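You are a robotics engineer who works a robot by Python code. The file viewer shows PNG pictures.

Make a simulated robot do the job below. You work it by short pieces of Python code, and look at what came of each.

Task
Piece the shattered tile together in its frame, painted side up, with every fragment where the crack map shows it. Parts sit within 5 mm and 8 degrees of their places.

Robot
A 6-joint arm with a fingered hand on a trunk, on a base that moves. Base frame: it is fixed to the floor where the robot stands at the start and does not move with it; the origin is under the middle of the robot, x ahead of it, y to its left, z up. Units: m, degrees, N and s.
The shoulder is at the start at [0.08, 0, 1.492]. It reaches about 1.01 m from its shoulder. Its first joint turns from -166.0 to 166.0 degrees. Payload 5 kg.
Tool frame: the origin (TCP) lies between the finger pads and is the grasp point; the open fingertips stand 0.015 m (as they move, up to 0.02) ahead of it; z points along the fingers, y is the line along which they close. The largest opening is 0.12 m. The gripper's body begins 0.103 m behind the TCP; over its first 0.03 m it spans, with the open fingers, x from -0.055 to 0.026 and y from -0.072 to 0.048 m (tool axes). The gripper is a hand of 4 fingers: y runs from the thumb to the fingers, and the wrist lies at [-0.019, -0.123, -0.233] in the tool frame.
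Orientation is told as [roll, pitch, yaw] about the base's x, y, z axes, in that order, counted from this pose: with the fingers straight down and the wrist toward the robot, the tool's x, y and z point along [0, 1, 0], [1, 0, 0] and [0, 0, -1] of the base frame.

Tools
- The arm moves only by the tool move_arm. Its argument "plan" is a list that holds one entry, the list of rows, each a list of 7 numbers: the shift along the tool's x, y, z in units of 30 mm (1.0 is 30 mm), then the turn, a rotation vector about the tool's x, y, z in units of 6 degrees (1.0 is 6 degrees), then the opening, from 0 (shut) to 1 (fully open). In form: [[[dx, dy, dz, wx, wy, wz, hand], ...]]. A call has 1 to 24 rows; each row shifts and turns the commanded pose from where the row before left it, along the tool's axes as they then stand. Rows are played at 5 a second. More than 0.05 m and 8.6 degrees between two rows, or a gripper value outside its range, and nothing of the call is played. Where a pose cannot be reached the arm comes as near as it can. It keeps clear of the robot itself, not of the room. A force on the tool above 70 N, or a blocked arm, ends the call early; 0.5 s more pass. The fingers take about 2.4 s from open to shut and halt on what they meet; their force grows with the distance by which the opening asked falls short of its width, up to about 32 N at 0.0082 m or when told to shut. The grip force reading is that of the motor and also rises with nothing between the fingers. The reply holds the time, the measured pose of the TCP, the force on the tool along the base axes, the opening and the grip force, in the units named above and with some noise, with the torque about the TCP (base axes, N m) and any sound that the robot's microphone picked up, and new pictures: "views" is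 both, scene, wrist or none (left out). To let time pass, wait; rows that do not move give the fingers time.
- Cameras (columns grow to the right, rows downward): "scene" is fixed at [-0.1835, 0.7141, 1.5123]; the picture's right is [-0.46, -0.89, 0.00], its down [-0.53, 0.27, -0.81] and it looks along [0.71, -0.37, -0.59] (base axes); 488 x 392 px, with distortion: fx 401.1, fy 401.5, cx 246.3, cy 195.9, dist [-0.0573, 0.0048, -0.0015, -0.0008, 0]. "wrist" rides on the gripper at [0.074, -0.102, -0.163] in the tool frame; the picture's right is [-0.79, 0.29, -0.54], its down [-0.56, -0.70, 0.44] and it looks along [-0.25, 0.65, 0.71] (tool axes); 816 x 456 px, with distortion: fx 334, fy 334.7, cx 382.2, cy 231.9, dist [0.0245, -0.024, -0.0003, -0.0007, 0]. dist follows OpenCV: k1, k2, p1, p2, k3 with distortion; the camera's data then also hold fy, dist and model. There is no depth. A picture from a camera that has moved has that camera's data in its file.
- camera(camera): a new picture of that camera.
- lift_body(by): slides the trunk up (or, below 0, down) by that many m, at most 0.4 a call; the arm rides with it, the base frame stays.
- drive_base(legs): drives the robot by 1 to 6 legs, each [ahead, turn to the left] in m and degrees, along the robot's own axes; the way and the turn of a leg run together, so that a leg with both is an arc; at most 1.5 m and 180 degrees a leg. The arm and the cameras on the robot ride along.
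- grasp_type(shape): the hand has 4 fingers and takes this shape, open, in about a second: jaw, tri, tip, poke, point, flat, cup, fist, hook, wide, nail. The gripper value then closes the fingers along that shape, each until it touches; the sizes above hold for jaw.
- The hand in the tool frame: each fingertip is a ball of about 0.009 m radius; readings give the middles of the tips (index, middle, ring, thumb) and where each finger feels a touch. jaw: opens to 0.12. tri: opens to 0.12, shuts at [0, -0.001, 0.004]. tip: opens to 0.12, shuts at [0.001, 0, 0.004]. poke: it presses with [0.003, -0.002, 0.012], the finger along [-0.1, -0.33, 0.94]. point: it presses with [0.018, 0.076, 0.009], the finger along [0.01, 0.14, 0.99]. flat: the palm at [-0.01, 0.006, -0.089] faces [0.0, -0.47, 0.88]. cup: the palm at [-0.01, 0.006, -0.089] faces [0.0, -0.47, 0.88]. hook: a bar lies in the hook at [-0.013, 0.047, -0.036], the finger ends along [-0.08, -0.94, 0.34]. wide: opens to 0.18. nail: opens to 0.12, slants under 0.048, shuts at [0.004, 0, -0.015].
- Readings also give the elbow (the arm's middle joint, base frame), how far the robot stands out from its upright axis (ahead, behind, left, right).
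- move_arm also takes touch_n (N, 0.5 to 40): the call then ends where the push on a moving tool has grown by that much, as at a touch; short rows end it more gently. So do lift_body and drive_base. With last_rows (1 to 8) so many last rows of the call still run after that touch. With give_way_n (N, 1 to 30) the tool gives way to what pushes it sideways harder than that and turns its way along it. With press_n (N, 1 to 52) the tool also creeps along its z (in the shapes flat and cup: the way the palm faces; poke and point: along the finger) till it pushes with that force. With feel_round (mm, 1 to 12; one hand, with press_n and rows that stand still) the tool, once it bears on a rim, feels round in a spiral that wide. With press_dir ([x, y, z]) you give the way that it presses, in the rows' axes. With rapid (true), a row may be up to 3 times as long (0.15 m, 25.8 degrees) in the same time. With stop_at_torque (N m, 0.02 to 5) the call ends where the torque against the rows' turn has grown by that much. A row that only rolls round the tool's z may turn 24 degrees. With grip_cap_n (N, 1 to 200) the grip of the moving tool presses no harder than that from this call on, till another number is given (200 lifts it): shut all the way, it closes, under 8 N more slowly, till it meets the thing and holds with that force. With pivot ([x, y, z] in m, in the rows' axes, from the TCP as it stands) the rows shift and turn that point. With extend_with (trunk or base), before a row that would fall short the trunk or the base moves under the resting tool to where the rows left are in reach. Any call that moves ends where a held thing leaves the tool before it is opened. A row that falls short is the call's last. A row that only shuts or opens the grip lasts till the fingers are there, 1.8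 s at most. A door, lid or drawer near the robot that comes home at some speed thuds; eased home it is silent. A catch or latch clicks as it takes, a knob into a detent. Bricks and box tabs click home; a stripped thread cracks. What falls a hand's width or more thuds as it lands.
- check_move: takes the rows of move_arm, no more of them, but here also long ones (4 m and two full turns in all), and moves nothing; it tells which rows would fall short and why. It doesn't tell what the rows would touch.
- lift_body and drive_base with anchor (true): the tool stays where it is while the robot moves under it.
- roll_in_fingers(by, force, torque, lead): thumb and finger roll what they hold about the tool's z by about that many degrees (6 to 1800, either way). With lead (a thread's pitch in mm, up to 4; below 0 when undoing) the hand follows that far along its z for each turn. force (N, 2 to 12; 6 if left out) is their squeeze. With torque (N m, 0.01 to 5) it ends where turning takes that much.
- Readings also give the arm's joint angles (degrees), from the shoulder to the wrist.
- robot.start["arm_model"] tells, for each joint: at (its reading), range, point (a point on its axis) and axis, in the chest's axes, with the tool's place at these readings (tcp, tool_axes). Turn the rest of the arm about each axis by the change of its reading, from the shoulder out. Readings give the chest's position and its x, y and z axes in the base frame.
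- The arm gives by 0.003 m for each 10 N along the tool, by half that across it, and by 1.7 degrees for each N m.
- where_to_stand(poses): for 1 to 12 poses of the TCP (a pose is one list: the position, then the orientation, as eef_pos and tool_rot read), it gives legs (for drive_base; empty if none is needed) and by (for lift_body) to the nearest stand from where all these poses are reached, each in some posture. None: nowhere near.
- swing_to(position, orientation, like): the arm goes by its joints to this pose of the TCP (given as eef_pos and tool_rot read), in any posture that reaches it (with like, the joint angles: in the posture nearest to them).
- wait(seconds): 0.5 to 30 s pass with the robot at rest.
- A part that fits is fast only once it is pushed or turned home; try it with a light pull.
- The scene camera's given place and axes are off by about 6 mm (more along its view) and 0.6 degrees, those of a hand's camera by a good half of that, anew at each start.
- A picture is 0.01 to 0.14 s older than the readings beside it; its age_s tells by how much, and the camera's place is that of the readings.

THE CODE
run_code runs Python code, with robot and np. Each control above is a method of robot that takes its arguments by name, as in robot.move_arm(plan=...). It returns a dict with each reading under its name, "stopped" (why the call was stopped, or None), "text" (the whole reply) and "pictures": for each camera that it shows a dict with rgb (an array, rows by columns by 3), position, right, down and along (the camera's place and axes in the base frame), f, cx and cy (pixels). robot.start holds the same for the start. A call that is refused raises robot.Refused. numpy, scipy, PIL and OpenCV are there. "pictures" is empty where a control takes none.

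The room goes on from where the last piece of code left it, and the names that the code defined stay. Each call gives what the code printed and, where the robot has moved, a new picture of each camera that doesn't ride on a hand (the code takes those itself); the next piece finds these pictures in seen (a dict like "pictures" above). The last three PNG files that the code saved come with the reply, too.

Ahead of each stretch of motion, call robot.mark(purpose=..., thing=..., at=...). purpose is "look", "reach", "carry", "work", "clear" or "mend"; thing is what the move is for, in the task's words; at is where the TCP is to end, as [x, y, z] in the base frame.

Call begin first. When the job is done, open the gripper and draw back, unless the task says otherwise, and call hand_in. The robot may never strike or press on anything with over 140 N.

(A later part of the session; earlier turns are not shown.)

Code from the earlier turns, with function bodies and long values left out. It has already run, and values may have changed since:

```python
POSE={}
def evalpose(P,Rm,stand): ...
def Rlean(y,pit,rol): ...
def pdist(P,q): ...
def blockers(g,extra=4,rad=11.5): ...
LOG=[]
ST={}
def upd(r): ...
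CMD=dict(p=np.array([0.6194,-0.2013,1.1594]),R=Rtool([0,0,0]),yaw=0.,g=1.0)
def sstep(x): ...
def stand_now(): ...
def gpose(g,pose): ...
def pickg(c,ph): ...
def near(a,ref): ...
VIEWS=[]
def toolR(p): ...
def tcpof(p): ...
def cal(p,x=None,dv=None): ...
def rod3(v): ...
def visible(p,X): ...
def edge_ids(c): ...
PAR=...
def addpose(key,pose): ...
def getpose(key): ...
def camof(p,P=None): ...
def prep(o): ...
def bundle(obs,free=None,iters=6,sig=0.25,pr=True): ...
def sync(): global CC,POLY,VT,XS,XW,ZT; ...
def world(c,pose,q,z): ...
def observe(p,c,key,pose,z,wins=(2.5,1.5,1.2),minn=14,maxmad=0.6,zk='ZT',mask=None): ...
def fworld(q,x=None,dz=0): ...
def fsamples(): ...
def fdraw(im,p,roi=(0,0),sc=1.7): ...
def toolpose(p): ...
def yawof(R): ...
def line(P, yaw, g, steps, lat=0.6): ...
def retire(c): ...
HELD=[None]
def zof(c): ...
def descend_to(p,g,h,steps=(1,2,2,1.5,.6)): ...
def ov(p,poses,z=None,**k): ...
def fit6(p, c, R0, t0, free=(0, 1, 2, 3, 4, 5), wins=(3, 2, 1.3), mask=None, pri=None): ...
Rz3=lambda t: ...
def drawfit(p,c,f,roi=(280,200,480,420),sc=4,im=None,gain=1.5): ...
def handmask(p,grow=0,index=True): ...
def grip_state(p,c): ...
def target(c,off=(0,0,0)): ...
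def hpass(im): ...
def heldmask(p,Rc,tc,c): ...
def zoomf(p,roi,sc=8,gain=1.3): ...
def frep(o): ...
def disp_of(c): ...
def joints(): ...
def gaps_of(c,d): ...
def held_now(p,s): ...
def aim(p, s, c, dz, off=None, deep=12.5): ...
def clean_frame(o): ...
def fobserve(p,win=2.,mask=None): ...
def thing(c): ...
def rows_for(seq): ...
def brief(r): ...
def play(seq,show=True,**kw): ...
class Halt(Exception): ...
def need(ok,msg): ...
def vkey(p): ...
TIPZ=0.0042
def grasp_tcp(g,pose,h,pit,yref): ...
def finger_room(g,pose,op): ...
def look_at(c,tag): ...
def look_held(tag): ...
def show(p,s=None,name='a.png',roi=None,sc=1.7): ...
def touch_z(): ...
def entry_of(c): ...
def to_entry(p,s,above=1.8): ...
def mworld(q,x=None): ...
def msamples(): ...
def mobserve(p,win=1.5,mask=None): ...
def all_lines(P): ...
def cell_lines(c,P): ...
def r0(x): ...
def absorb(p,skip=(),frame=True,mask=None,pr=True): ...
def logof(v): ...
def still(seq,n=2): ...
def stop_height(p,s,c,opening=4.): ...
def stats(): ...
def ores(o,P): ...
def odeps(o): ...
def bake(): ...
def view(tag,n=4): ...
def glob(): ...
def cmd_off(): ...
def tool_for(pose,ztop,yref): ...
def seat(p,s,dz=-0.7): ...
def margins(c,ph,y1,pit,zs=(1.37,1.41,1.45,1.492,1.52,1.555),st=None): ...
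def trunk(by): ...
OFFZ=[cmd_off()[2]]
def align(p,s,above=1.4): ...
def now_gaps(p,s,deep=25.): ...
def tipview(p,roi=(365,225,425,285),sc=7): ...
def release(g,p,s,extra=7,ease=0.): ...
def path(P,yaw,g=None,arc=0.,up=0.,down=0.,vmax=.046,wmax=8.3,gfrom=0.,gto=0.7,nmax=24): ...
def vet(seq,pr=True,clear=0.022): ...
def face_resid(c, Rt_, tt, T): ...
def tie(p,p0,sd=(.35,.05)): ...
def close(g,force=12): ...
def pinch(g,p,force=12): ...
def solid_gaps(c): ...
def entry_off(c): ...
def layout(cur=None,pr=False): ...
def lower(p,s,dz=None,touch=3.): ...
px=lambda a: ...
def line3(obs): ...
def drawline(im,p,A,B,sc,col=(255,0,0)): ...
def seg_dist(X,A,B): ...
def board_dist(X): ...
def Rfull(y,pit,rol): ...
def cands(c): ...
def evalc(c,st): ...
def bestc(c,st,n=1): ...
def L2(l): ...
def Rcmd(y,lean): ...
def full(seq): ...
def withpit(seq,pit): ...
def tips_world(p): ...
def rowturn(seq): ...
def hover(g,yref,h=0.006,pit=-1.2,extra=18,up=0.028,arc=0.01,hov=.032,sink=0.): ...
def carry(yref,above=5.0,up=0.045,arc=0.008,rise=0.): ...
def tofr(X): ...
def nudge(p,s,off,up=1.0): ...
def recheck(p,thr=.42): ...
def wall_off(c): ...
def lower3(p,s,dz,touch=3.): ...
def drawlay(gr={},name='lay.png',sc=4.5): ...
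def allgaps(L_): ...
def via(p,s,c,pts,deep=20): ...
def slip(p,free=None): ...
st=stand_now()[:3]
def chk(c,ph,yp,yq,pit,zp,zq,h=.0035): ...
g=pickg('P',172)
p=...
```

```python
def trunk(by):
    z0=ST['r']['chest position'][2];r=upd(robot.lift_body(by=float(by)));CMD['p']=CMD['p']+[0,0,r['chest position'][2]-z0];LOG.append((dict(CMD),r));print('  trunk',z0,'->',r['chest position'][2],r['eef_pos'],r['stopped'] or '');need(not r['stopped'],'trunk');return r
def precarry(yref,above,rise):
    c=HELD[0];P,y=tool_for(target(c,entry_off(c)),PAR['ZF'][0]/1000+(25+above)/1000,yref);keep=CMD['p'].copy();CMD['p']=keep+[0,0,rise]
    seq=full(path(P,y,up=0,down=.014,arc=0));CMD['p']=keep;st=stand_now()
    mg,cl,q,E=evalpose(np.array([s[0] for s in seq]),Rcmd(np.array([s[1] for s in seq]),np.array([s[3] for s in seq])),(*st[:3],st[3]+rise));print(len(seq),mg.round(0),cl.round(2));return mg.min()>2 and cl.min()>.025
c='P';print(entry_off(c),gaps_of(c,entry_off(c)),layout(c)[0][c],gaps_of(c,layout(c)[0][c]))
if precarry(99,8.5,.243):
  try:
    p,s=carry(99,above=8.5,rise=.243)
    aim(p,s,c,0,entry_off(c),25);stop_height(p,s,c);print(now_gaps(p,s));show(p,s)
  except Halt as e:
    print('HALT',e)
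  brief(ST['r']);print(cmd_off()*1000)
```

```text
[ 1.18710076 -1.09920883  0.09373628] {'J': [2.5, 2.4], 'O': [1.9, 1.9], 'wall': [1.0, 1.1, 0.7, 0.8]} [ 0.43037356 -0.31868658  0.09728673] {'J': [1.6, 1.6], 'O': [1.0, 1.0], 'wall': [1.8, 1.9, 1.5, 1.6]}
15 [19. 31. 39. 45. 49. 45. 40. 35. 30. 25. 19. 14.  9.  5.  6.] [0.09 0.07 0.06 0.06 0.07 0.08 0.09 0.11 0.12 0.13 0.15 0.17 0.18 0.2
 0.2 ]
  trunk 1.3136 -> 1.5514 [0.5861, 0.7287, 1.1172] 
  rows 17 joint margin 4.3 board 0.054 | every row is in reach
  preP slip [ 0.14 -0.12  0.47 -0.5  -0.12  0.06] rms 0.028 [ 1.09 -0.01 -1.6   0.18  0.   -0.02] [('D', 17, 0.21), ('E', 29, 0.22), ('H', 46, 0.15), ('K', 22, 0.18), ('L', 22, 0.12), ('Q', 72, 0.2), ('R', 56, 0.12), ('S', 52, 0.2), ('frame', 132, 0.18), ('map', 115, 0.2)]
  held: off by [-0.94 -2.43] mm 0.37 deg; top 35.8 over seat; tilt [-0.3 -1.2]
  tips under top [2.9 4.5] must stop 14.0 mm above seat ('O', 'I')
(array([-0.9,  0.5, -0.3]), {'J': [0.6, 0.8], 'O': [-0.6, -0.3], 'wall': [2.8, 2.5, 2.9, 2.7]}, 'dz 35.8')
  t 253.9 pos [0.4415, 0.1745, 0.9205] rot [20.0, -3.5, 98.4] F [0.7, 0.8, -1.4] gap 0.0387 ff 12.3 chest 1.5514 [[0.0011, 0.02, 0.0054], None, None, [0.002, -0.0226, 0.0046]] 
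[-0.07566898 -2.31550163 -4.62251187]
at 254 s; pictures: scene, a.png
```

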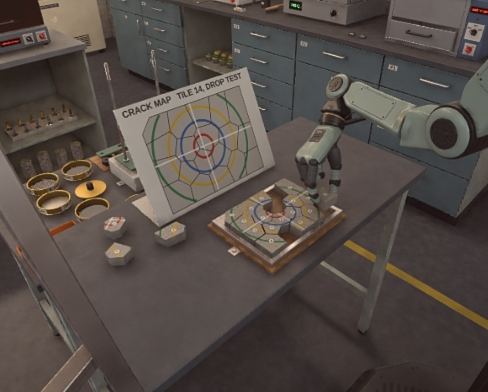

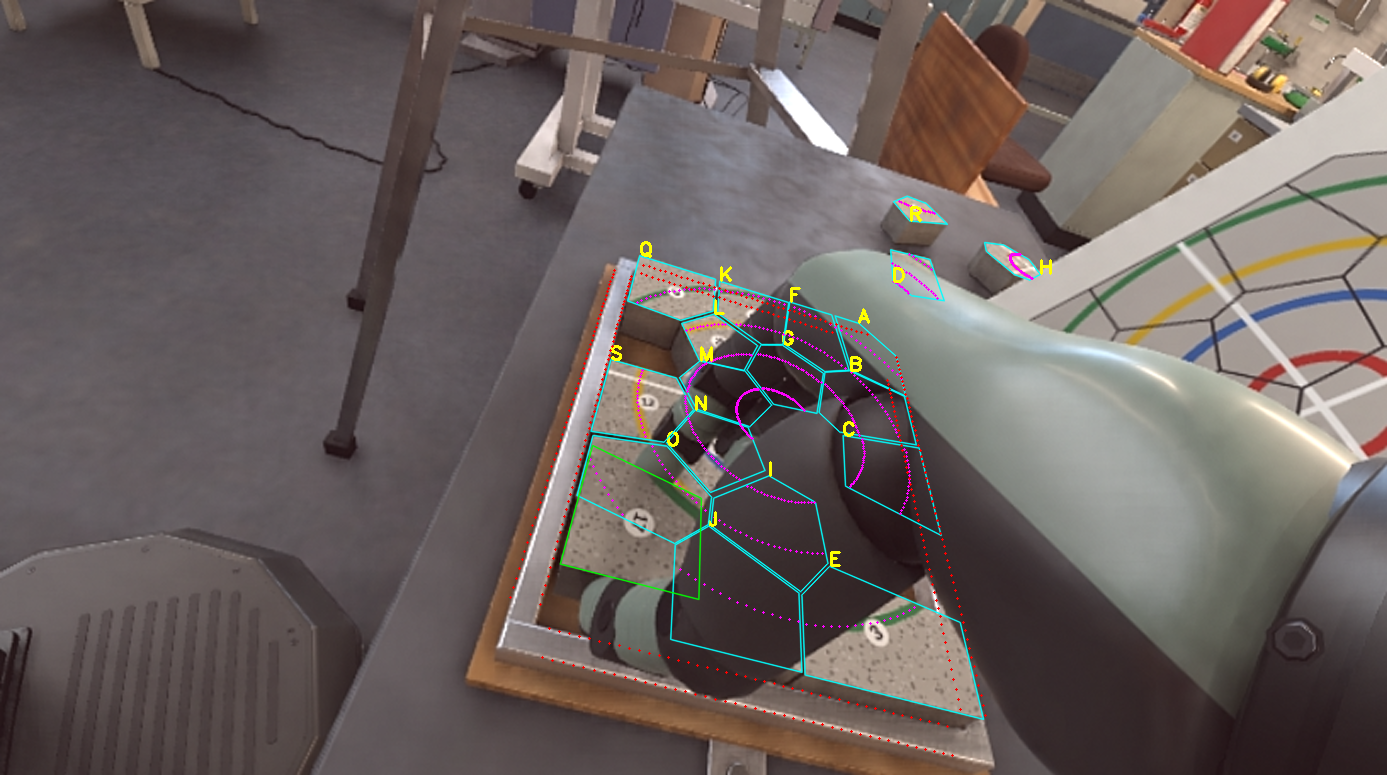

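```python
p,s=align(p,s,2.0);show(p,s,roi=(270,220,480,420),sc=4.5)
```

```text
held: off by [-0.87 -2.16] mm 0.37 deg; top 35.8 over seat; tilt [-0.3 -1.2]
  lowP slip [ 0.14 -0.11  0.49 -0.49 -0.12  0.08] rms 0.024 [-0.45 -1.28  0.19  0.08 -0.   -0.05] [('D', 30, 0.15), ('E', 27, 0.22), ('H', 46, 0.19), ('K', 22, 0.15), ('L', 22, 0.13), ('Q', 71, 0.17), ('R', 54, 0.11), ('S', 52, 0.15), ('frame', 127, 0.17), ('map', 120, 0.2)]
  now (array([ 0.9, -1.3,  0.2]), {'J': [2.7, 2.5], 'O': [1.7, 1.6], 'wall': [0.8, 0.9, 1.0, 1.2]}, 'dz 26.9')
at 254 s; pictures: scene, a.png
```

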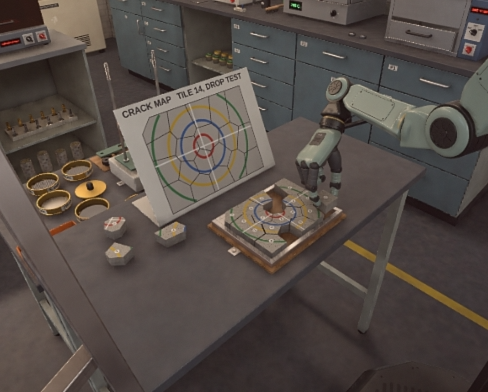

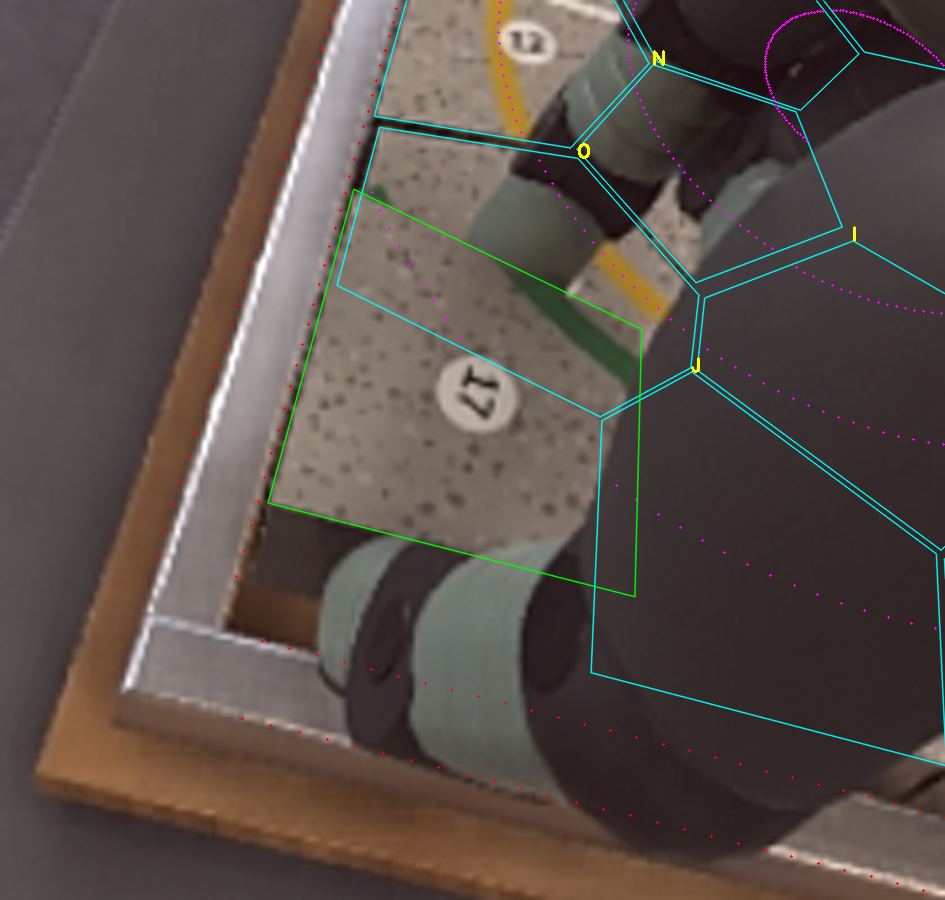

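```python
c='P';F_=np.array([0.1,.6,.1]);print(gaps_of(c,F_));E_=np.array([.9,-1.0,.1])
pts=[(*(E_+(F_-E_)*w),z) for w,z in ((0,26),(0,24.8),(0,23.6),(.15,22),(.45,20),(.75,18),(1,16.3),(1,15),(1,14.2),(1,13.5))]
r=play(still(via(p,s,c,pts,deep=23),1),touch_n=2.5);p,s=look_held('down');aim(p,s,c,0);print(now_gaps(p,s,25),now_gaps(p,s,12));show(p,s,roi=(270,220,480,420),sc=4.5)
```

```text
{'J': [0.7, 0.6], 'O': [0.5, 0.5], 'wall': [2.7, 2.8, 1.8, 1.9]}
  t 256.9 pos [0.4417, 0.1736, 0.901] rot [20.0, -3.6, 99.0] F [-0.2, -0.5, 1.2] gap 0.0387 ff 12.4 chest 1.5514 [[0.0003, 0.0217, 0.0057], None, None, [0.0012, -0.0227, 0.0039]] STOP stopped in row 10: the force on the tool changed by as much as was asked; the commanded pose now lies on the row's line, as far along as the tool got
  downP slip [ 0.15 -0.14  0.47 -0.44 -0.17  0.1 ] rms 0.026 [ 0.49 -0.97 -0.07 -0.01  0.07 -0.08] [('D', 55, 0.16), ('H', 45, 0.19), ('K', 22, 0.17), ('L', 23, 0.09), ('Q', 73, 0.26), ('R', 55, 0.1), ('S', 54, 0.2), ('frame', 124, 0.18), ('map', 119, 0.27)]
  held: off by [-0.08 -0.04] mm -0.12 deg; top 15.0 over seat; tilt [-0.4 -1.2]
(array([ 0.2, -0.1,  0.2]), {'J': [1.4, 1.2], 'O': [0.8, 0.7], 'wall': [2.0, 2.2, 1.7, 1.8]}, 'dz 15.0') (array([ 0.4, -0.2,  0.2]), {'J': [1.6, 1.4], 'O': [1.0, 0.9], 'wall': [1.8, 2.0, 1.4, 1.6]}, 'dz 15.0')
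at 257 s; pictures: scene, a.png
```

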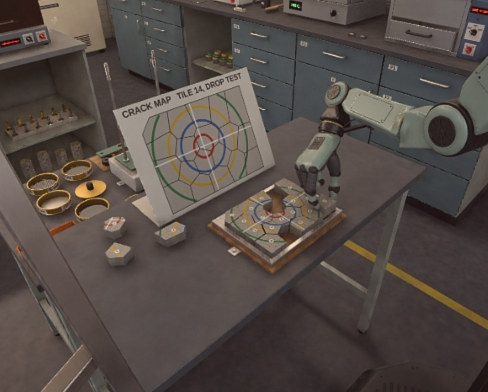

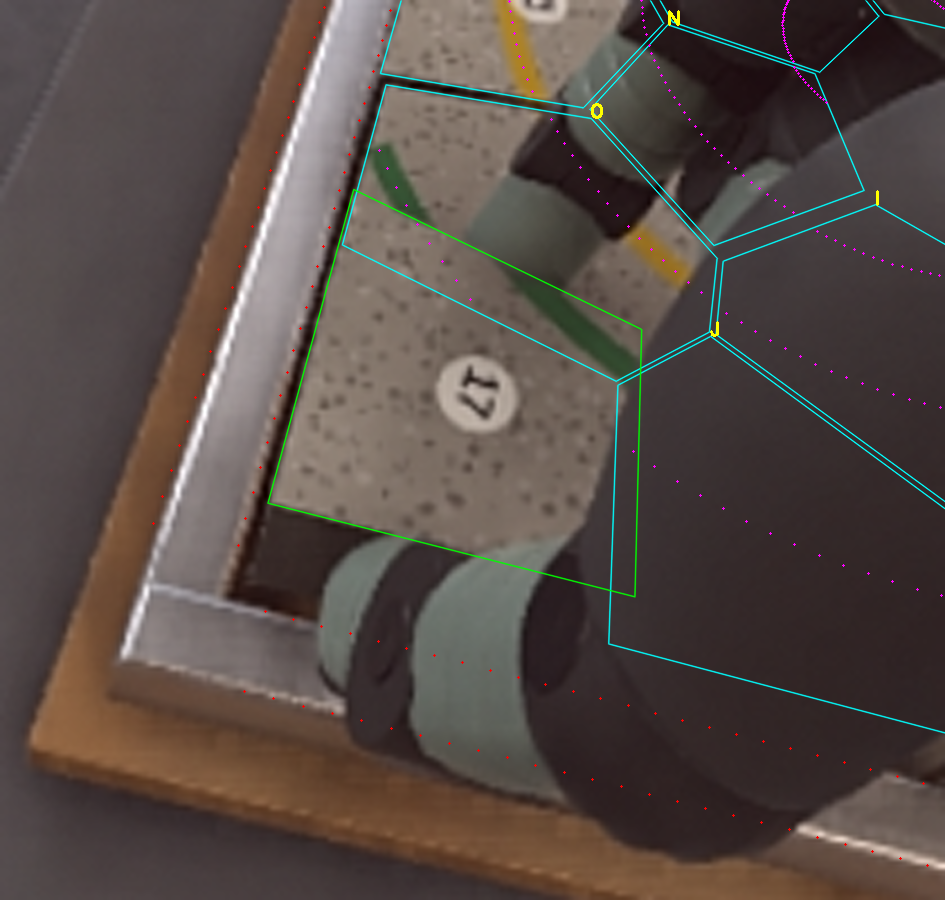

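```python
p,s=nudge(p,s,[.1,.6,.1],up=.8)
gp=now_gaps(p,s,25);print(gp)
if min(gp[1]['wall'])>1.3:
  try:
    p=release(g,p,s,extra=6,ease=0);recheck(p);glob()
  except Halt as e:
    print('HALT',e);p=VIEWS[-1]
  print(cmd_off()*1000);show(p,roi=(240,190,520,456),sc=3.5)
```

```text
held: off by [0.63 0.35] mm -0.12 deg; top 15.0 over seat; tilt [-0.4 -1.2]
  nudgeP slip [ 0.15 -0.16  0.47 -0.44 -0.13  0.22] rms 0.027 [ 1.09  0.09 -0.06  0.08  0.06 -0.03] [('D', 56, 0.15), ('H', 45, 0.21), ('K', 22, 0.19), ('L', 23, 0.1), ('Q', 72, 0.2), ('R', 55, 0.1), ('S', 54, 0.15), ('frame', 124, 0.17), ('map', 118, 0.23)]
  now (array([-0.3,  0.4,  0.1]), {'J': [0.9, 0.8], 'O': [0.2, 0.2], 'wall': [2.5, 2.6, 2.2, 2.2]}, 'dz 15.4')
(array([-0.3,  0.4,  0.1]), {'J': [0.8, 0.8], 'O': [0.1, 0.1], 'wall': [2.5, 2.6, 2.2, 2.3]}, 'dz 15.4')
  t 258.6 pos [0.4422, 0.1734, 0.9019] rot [20.1, -3.5, 98.8] F [-0.3, 0.7, -0.2] gap 0.0486 ff 0.0 chest 1.5514  
  free fit [-0.   0.2 -0.3  0.1  0.1  0. ] mad 0.11 n 31
  rests at [ 0.26 -1.04 -0.05] held [-0.1  0.3  0.1] aim [ 0.43 -0.32  0.1 ] mad 0.14 {'J': [2.3, 2.3], 'O': [0.9, 1.1], 'wall': [1.1, 1.1, 1.7, 1.7]}
  XW [ 1.78  3.96 -1.78 -0.3  -0.06 -0.  ] ZT [877.2] ZF [886.1] sc [-0.32] fr [475.29 285.32 -73.37 871.45] {'M': [0.3, -0.4, -0.2], 'F': [-0.4, 0.3, 0.1], 'G': [0.2, -0.1, -0.6], 'K': [0.8, 1.0, 0.2], 'Q': [0.2, -0.6, 0.2], 'S': [0.5, -1.0, -0.2], 'J': [0.6, -0.1, 0.0], 'I': [1.1, 0.1, 0.2], 'N': [-0.2, -1.2, 0.4], 'O': [1.1, 0.4, 0.1], 'A': [-0.4, 1.0, -0.6], 'E': [1.3, -0.2, 0.0], 'B': [-1.1, -0.3, -0.1], 'C': [-0.7, 1.1, 0.0], 'L': [1.9, -0.8, 0.2], 'P': [0.3, -1.0, -0.0]}
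  least gap of the open places {'H': 1.8, 'D': 1.6, 'R': 1.1}
[ 1.55476409 -2.48068799  1.51918227]
at 259 s; pictures: scene, a.png
```

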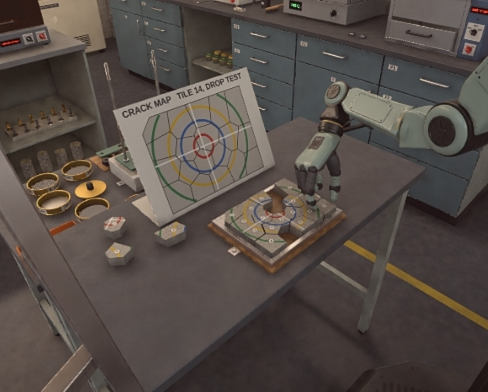

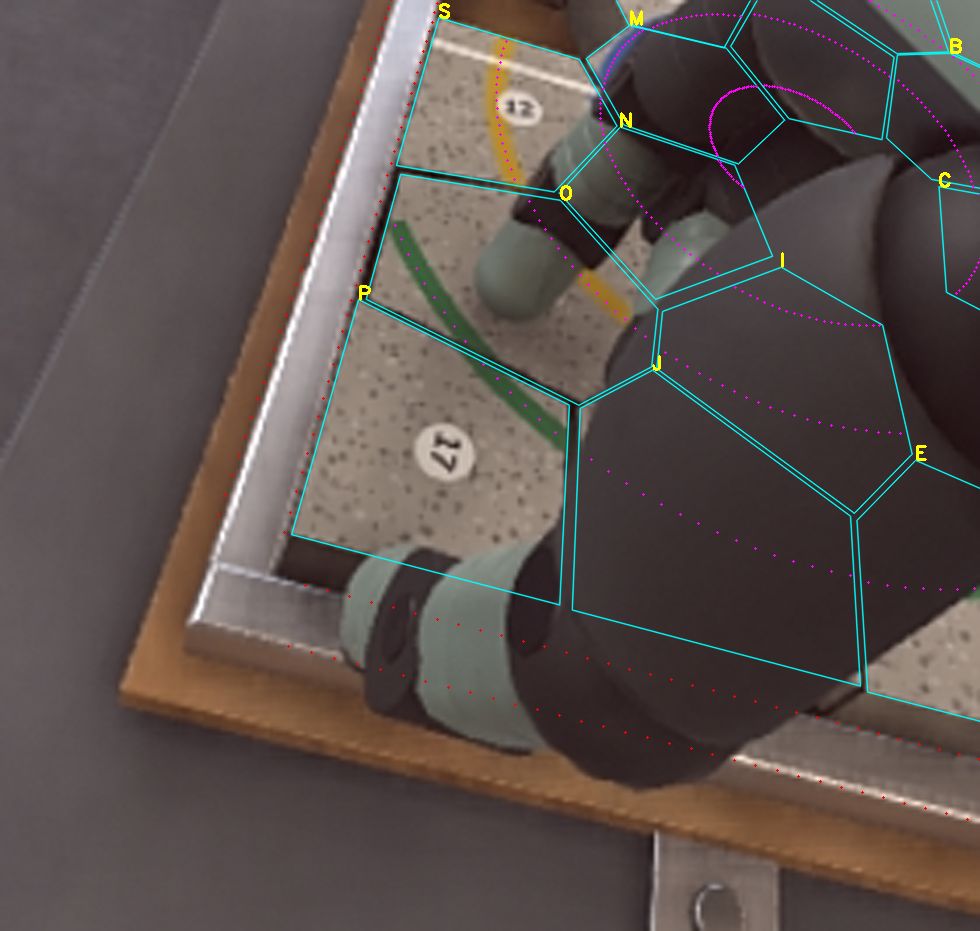

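```python
OFFZ[0]=.0005;g=pickg('R',358)
try:
    p=hover(g,40,h=.0036,pit=[-1,20],up=.022,arc=0.,sink=.131)
except Halt as e:
    print('HALT',e);p=VIEWS[-1]
brief(ST['r']);show(p);print(POSE['R'],cmd_off()*1000)
```

```text
rows 13 joint margin 5.5 board 0.068 | every row is in reach
  trunk 1.5514 -> 1.4204 [0.5308, 0.6753, 0.9131] 
  hoverR [ 0.66 -0.22 -0.38 -0.03 -0.05  0.01] [('R', 43, 0.15)]
  t 263.8 pos [0.5308, 0.6753, 0.9131] rot [20.1, -1.4, 40.1] F [-0.2, 0.5, -0.4] gap 0.0644 ff 0.1 chest 1.4204  
[0.53256085 0.67312417 0.7304599 ] [ 1.89134926 -1.98944399 -3.14377262]
at 264 s; pictures: scene, a.png
```

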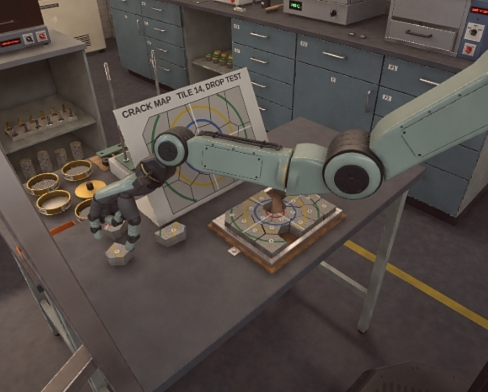

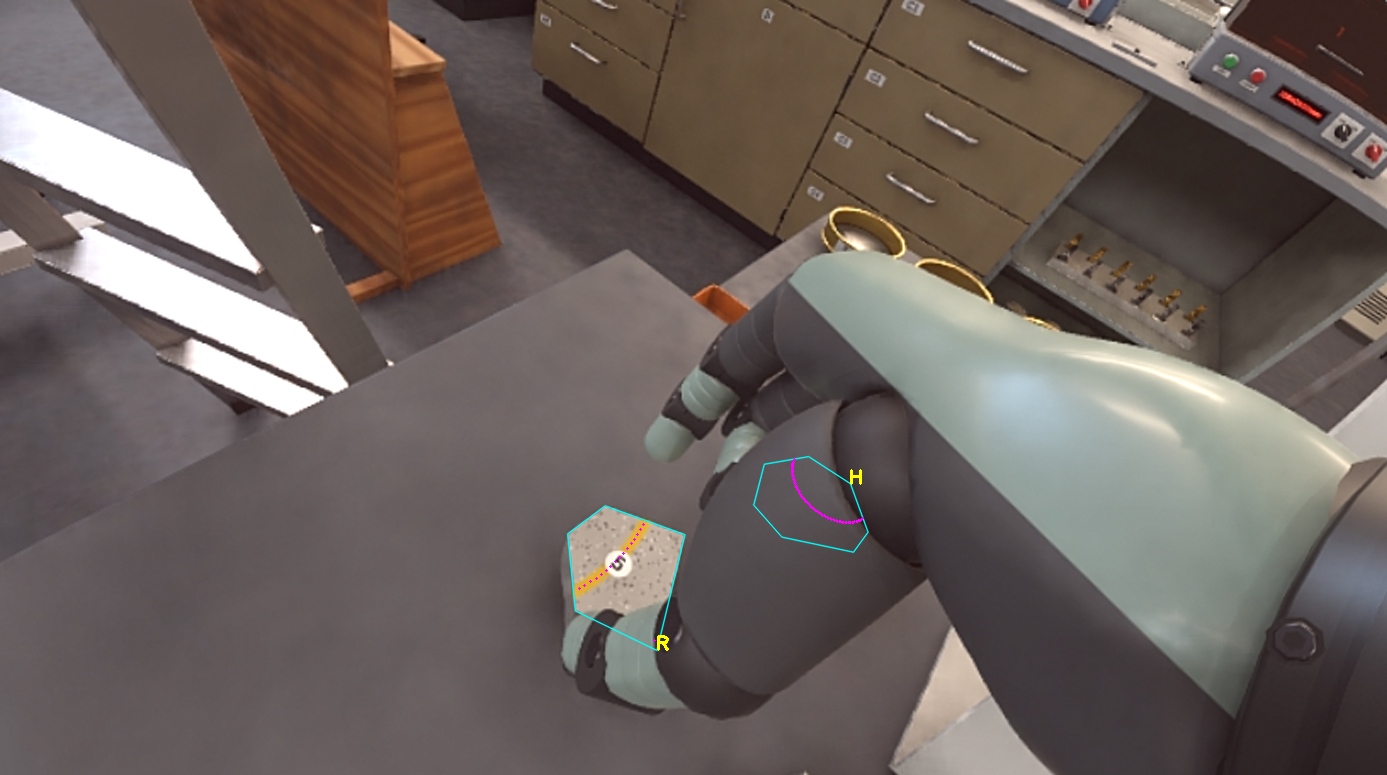

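```python
try:
    p=pinch(g,p)
except Halt as e:
    print('HALT',e);p=VIEWS[-1]
brief(ST['r']);show(p,roi=(250,180,520,430),sc=3.5);print(cmd_off()*1000)
if HELD[0]:
    s=slip(p);print('tips under top',((held_now(p,s)[1][2]-tips_world(p)[:,2])*1000).round(1))
    c='R';print(entry_off(c),gaps_of(c,entry_off(c)),layout(c)[0][c],gaps_of(c,layout(c)[0][c]));print(precarry(-75,7,.135))
```

```text
atR [-0.19 -0.16  0.93  0.02 -0.09  0.03] [('R', 38, 0.16)]
  grasp error mm [-0.3  0.5  0.1]
  t 266.7 pos [0.5341, 0.6731, 0.8765] rot [20.0, -1.3, 39.7] F [-0.3, 0.2, 0.5] gap 0.042 ff 11.8 chest 1.4204 [[0.0001, 0.0218, 0.0042], None, None, [-0.0001, -0.025, 0.0035]] 
in hand R moved [ 0.03 -0.25  0.41] mad 0.17 n 31 top centre in tool [ 0.6 -0.6  0.2] tips under top [4.8 2.9]
  t 266.7 pos [0.5341, 0.6731, 0.8765] rot [20.0, -1.3, 39.7] F [-0.3, 0.2, 0.5] gap 0.042 ff 11.8 chest 1.4204 [[0.0001, 0.0218, 0.0042], None, None, [-0.0001, -0.025, 0.0035]] 
[ 1.70603752 -1.39759475 -2.7192715 ]
tips under top [3.4 3.8]
[ 0.38410273 -1.71550078  0.00300449] {'L': [1.6, 1.7], 'M': [2.6, 2.5], 'Q': [1.7, 1.9], 'wall': [0.4, 0.4], 'S': [1.6, 1.7]} [ 0.62681168 -0.7760513  -0.046599  ] {'L': [0.9, 1.0], 'M': [1.7, 1.6], 'Q': [1.9, 2.0], 'wall': [1.4, 1.4], 'S': [1.3, 1.4]}
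16 [22. 32. 40. 46. 50. 51. 47. 42. 37. 32. 27. 22. 17. 13.  9. 10.] [0.07 0.06 0.07 0.09 0.1  0.11 0.12 0.14 0.15 0.17 0.19 0.21 0.22 0.24
 0.26 0.26]
True
at 267 s; pictures: scene, a.png
```

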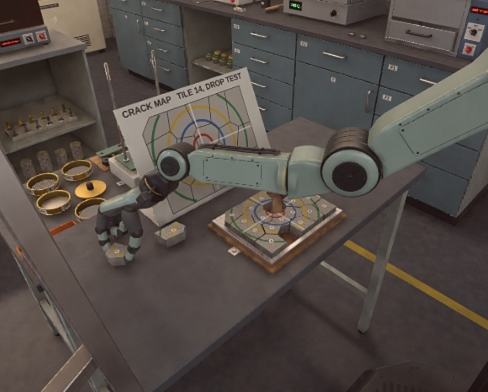

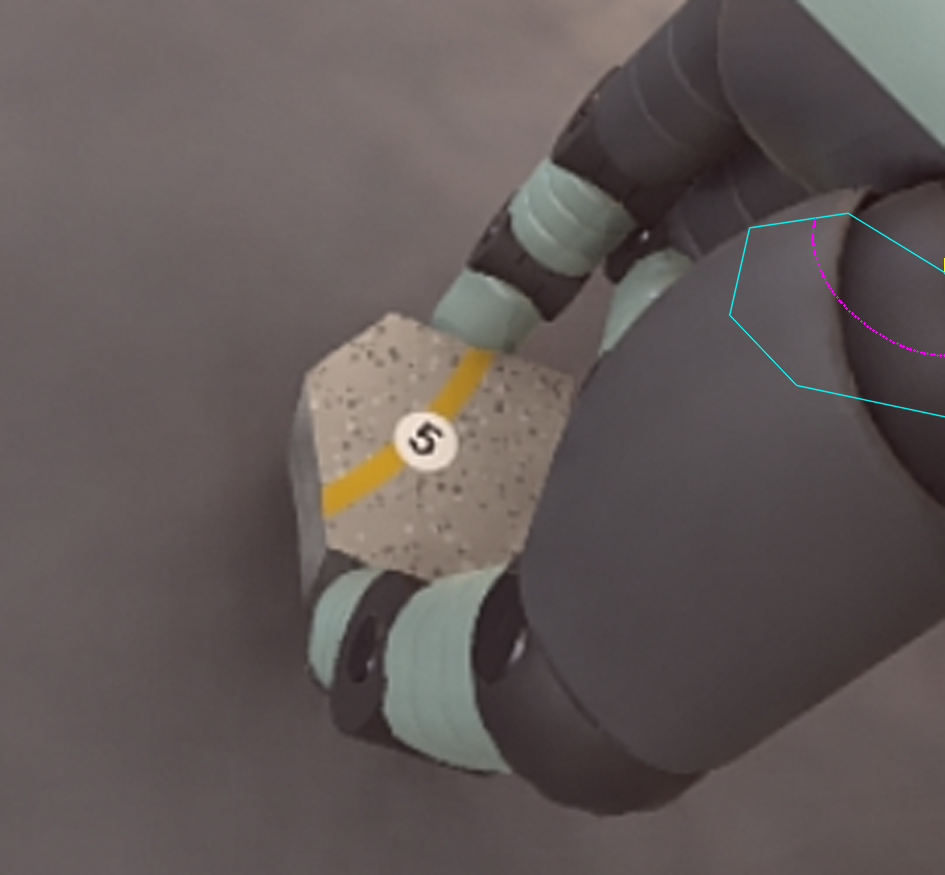

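```python
try:
    p,s=carry(-75,above=7,rise=.133)
    aim(p,s,c,0,entry_off(c),25);stop_height(p,s,c);print(now_gaps(p,s));show(p,s)
except Halt as e:
    print('HALT',e)
brief(ST['r']);print(cmd_off()*1000)
```

```text
trunk 1.4204 -> 1.5517 [0.5332, 0.6735, 1.0104] 
  rows 18 joint margin 8.4 board 0.064 | every row is in reach
  preR slip [-0.09 -0.15  0.3  -0.17 -0.    0.48] rms 0.019 [-0.03 -0.84 -0.44 -0.09  0.02 -0.1 ] [('A', 49, 0.24), ('B', 69, 0.15), ('C', 57, 0.13), ('E', 80, 0.22), ('F', 68, 0.26), ('G', 56, 0.34), ('I', 62, 0.14), ('J', 71, 0.26), ('K', 56, 0.22), ('L', 38, 0.19), ('M', 41, 0.7), ('N', 40, 0.29), ('O', 37, 1.08), ('P', 31, 0.3), ('Q', 42, 0.26), ('frame', 80, 0.15), ('map', 97, 0.14)]
  held: off by [ 0.87 -3.11] mm 0.71 deg; top 30.4 over seat; tilt [ 0.  -0.7]
  tips under top [3.3 3.1] must stop 15.2 mm above seat ('Q', 'T')
(array([-2.8, -1.7, -0.7]), {'L': [-0.0, 0.5], 'M': [4.0, 4.2], 'Q': [-1.8, -1.2], 'wall': [0.8, 0.2], 'S': [5.1, 4.7]}, 'dz 30.4')
  t 272.5 pos [0.3941, 0.3069, 0.9186] rot [20.3, -0.7, -76.2] F [-0.3, -0.4, -0.8] gap 0.0413 ff 11.8 chest 1.5518 [[0.0002, 0.022, 0.0048], None, None, [0.0002, -0.0255, 0.0036]] 
[ 1.69647685 -3.37179249 -1.46230173]
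at 273 s; pictures: scene, a.png
```

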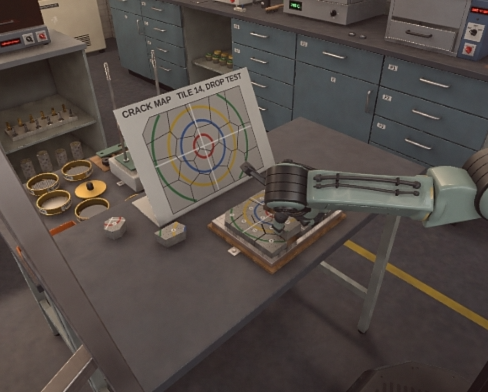

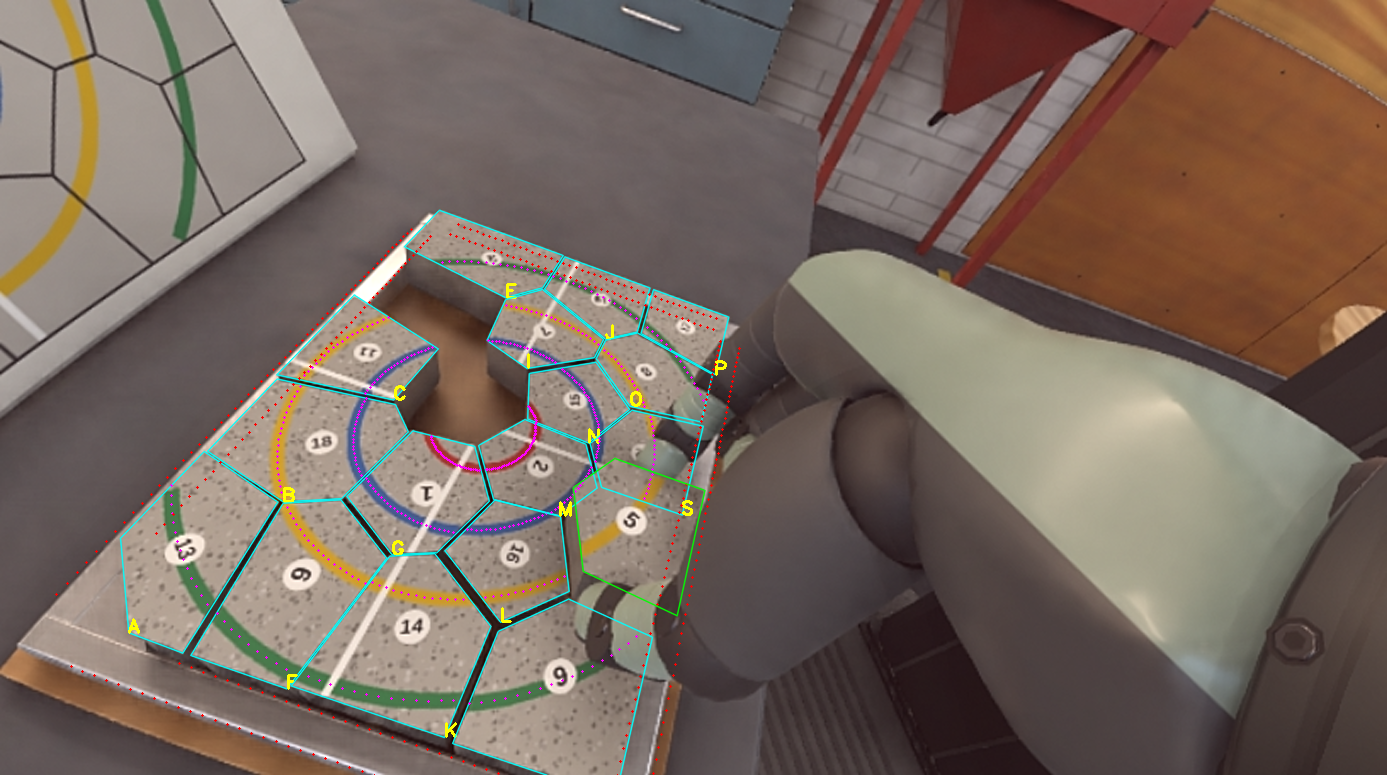

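```python
recheck(p,.42);print(entry_off(c),gaps_of(c,entry_off(c)),layout(c,True)[0][c],gaps_of(c,layout(c)[0][c]))
p,s=align(p,s,2.0);show(p,s,roi=(270,220,480,420),sc=4.5)
```

```text
shifted M [ 0.3 -0.4 -0.2] -> [ 0.7 -0.3 -0.7]
  shifted O [1.1 0.4 0.1] -> [-0.   0.1  0.2]
  least gap of the open places {'H': 1.8, 'D': 1.6, 'R': 0.9}
[ 0.39714236 -1.69638712 -0.00207048] {'L': [1.6, 1.7], 'M': [3.0, 2.7], 'Q': [1.7, 1.9], 'wall': [0.5, 0.5], 'S': [1.5, 1.7]} [ 0.67364759 -0.74502193 -0.05546967] {'L': [0.9, 1.0], 'M': [2.0, 1.7], 'Q': [1.9, 2.1], 'wall': [1.4, 1.4], 'S': [1.3, 1.3]}
  held: off by [ 0.87 -2.96] mm 0.7 deg; top 30.4 over seat; tilt [ 0.  -0.7]
  lowR slip [-0.14 -0.1   0.39 -0.24 -0.04  0.48] rms 0.018 [ 0.5  -0.29 -0.73 -0.13  0.09 -0.26] [('A', 48, 0.22), ('B', 70, 0.17), ('C', 57, 0.09), ('E', 80, 0.13), ('F', 68, 0.23), ('G', 56, 0.37), ('I', 62, 0.16), ('J', 71, 0.22), ('K', 55, 0.22), ('L', 39, 0.16), ('M', 41, 0.27), ('N', 42, 0.4), ('O', 37, 0.29), ('P', 28, 0.22), ('Q', 39, 0.23), ('frame', 69, 0.17), ('map', 94, 0.13)]
  now (array([ 1.2, -1.2, -0.1]), {'L': [1.5, 1.6], 'M': [2.1, 1.9], 'Q': [2.4, 2.6], 'wall': [1.0, 0.9], 'S': [0.8, 0.8]}, 'dz 26.8')
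at 273 s; pictures: scene, a.png
```

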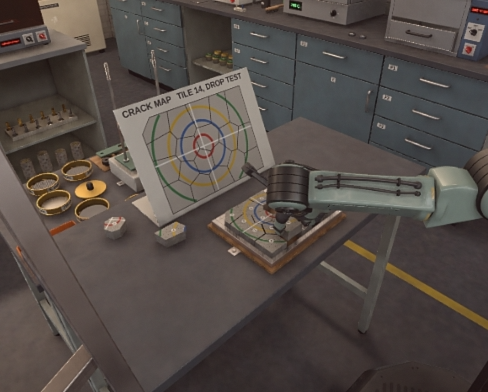

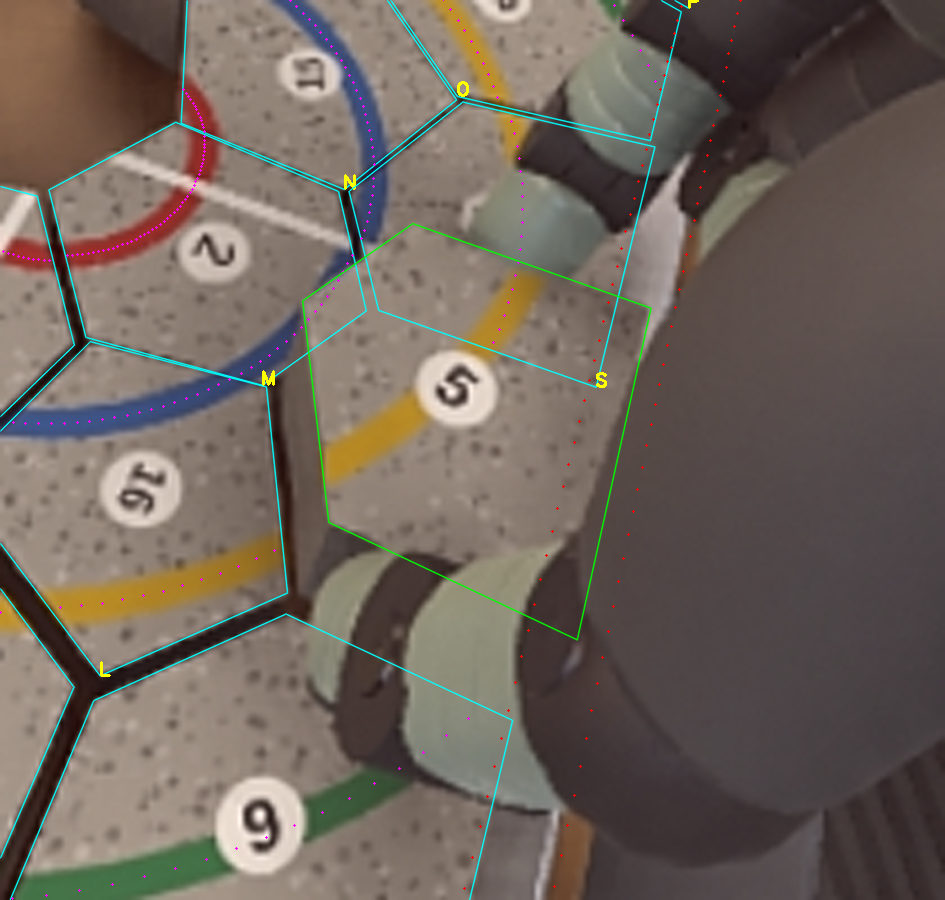

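```python
F_=np.array([0.2,.5,0.]);print(gaps_of(c,F_));E_=np.array([.2,-1.4,0.])
pts=[(*(E_+(F_-E_)*w),z) for w,z in ((0,26.2),(0,25.4),(0,24.3),(0,23),(.15,21.5),(.4,19.7),(.7,18),(1,16.5),(1,15.4),(1,14.5),(1,13.8),(1,13.2))]
r=play(still(via(p,s,c,pts,deep=23),1),touch_n=2.5);p,s=look_held('down');recheck(p,.42);aim(p,s,c,0);print(now_gaps(p,s,25),now_gaps(p,s,12));show(p,s,roi=(270,220,480,420),sc=4.5)
```

```text
{'L': [-0.4, -0.3], 'M': [1.2, 0.9], 'Q': [1.3, 1.5], 'wall': [2.7, 2.7], 'S': [1.7, 1.8]}
  t 275.6 pos [0.3973, 0.3046, 0.9033] rot [20.3, -0.5, -75.3] F [-0.2, -0.1, 0.5] gap 0.0411 ff 11.7 chest 1.5529 [[0.0003, 0.0219, 0.0056], None, None, [-0.0004, -0.0256, 0.0046]] STOP stopped in row 10: the force on the tool changed by as much as was asked; the commanded pose now lies on the row's line, as far along as the tool got
  downR slip [-0.11 -0.    0.32 -0.06 -0.15  0.42] rms 0.018 [-0.11 -0.25 -1.75 -0.08 -0.04 -0.01] [('A', 53, 0.24), ('B', 70, 0.14), ('C', 76, 0.22), ('E', 80, 0.17), ('F', 69, 0.25), ('G', 56, 0.4), ('I', 62, 0.16), ('J', 70, 0.29), ('K', 55, 0.28), ('L', 38, 0.63), ('M', 41, 0.23), ('N', 42, 0.4), ('O', 38, 0.3), ('P', 31, 0.27), ('Q', 37, 0.24), ('frame', 78, 0.17), ('map', 87, 0.14)]
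  shifted L [ 1.9 -0.8  0.2] -> [ 1.5 -0.2  0.5]
  held: off by [-0.99  0.21] mm -0.25 deg; top 16.1 over seat; tilt [ 0.3 -0.7]
(array([0.7, 0.4, 0.3]), {'L': [0.6, 0.7], 'M': [1.0, 0.6], 'Q': [2.0, 2.0], 'wall': [2.4, 2.7], 'S': [1.1, 1.3]}, 'dz 16.1') (array([0.9, 0.4, 0.3]), {'L': [0.7, 0.8], 'M': [0.9, 0.5], 'Q': [2.2, 2.2], 'wall': [2.4, 2.7], 'S': [0.9, 1.2]}, 'dz 16.1')
at 276 s; pictures: scene, a.png
```

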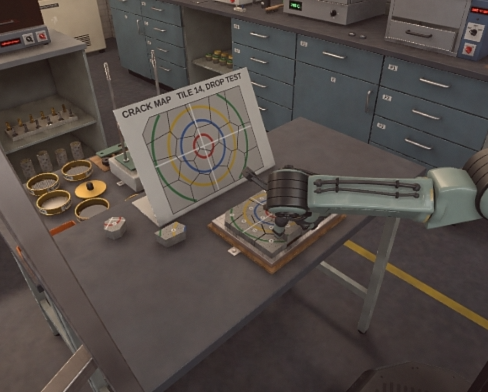

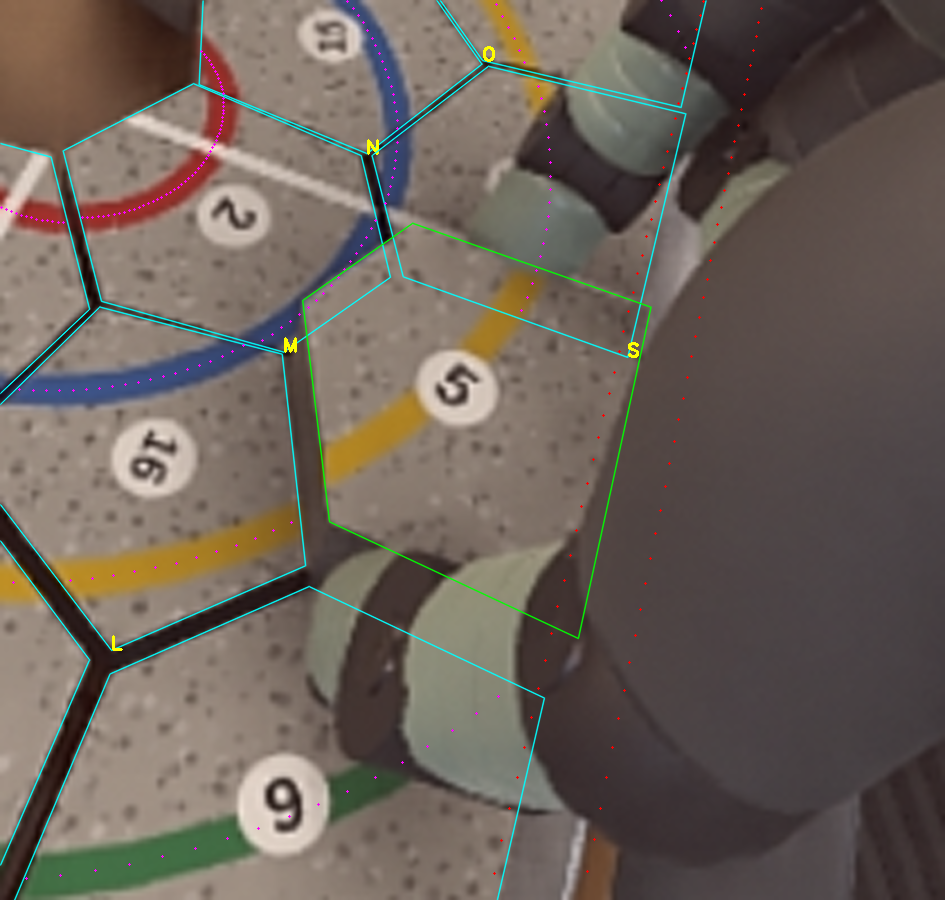

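```python
try:
    p=release(g,p,s,extra=6,ease=.7);recheck(p);glob()
except Halt as e:
    print('HALT',e);p=VIEWS[-1]
print(cmd_off()*1000);show(p,roi=(50,110,480,456),sc=2.8)
```

```text
t 277.3 pos [0.3959, 0.3047, 0.904] rot [20.3, -0.6, -75.3] F [-0.1, 0.0, 0.4] gap 0.0528 ff 0.1 chest 1.5529  
  free fit [ 0.1 -0.3 -0.7 -0.4 -0.3 -0. ] mad 0.18 n 36
  rests at [-0.05  0.16 -1.91] held [0.9 0.4 0.3] aim [ 0.44 -0.47  0.01] mad 0.15 {'L': [-0.1, 1.2], 'M': [1.3, 1.7], 'Q': [0.4, 1.6], 'wall': [3.2, 1.5], 'S': [2.7, 1.5]}
  shifted G [ 0.2 -0.1 -0.6] -> [0.5 0.2 0.2]
  shifted L [ 1.5 -0.1  0.5] -> [-0.2  0.6 -0.7]
  shifted N [-0.2 -1.2  0.4] -> [-0.2 -1.1  0.9]
  XW [ 1.78  3.91 -1.98 -0.29 -0.05 -0.  ] ZT [877.4] ZF [886.3] sc [-0.34] fr [475.29 285.32 -73.36 871.65] {'M': [0.7, -0.3, -0.7], 'F': [-0.4, 0.3, 0.1], 'G': [0.5, 0.3, 0.2], 'K': [0.7, 1.0, 0.3], 'Q': [0.1, -0.6, 0.2], 'S': [0.5, -1.0, -0.2], 'J': [0.7, -0.2, 0.0], 'I': [1.1, 0.1, 0.2], 'N': [-0.1, -1.1, 0.8], 'O': [0.1, 0.1, 0.3], 'A': [-0.4, 1.0, -0.5], 'E': [1.3, -0.2, 0.0], 'B': [-1.2, -0.2, 0.1], 'C': [-0.7, 1.2, 0.1], 'L': [-0.3, 0.6, -0.7], 'P': [0.4, -1.2, -0.4], 'R': [-0.0, 0.2, -2.0]}
  least gap of the open places {'H': 1.7, 'D': 1.6}
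[ 0.76010456 -2.11726364  1.16354169]
at 277 s; pictures: scene, a.png
```

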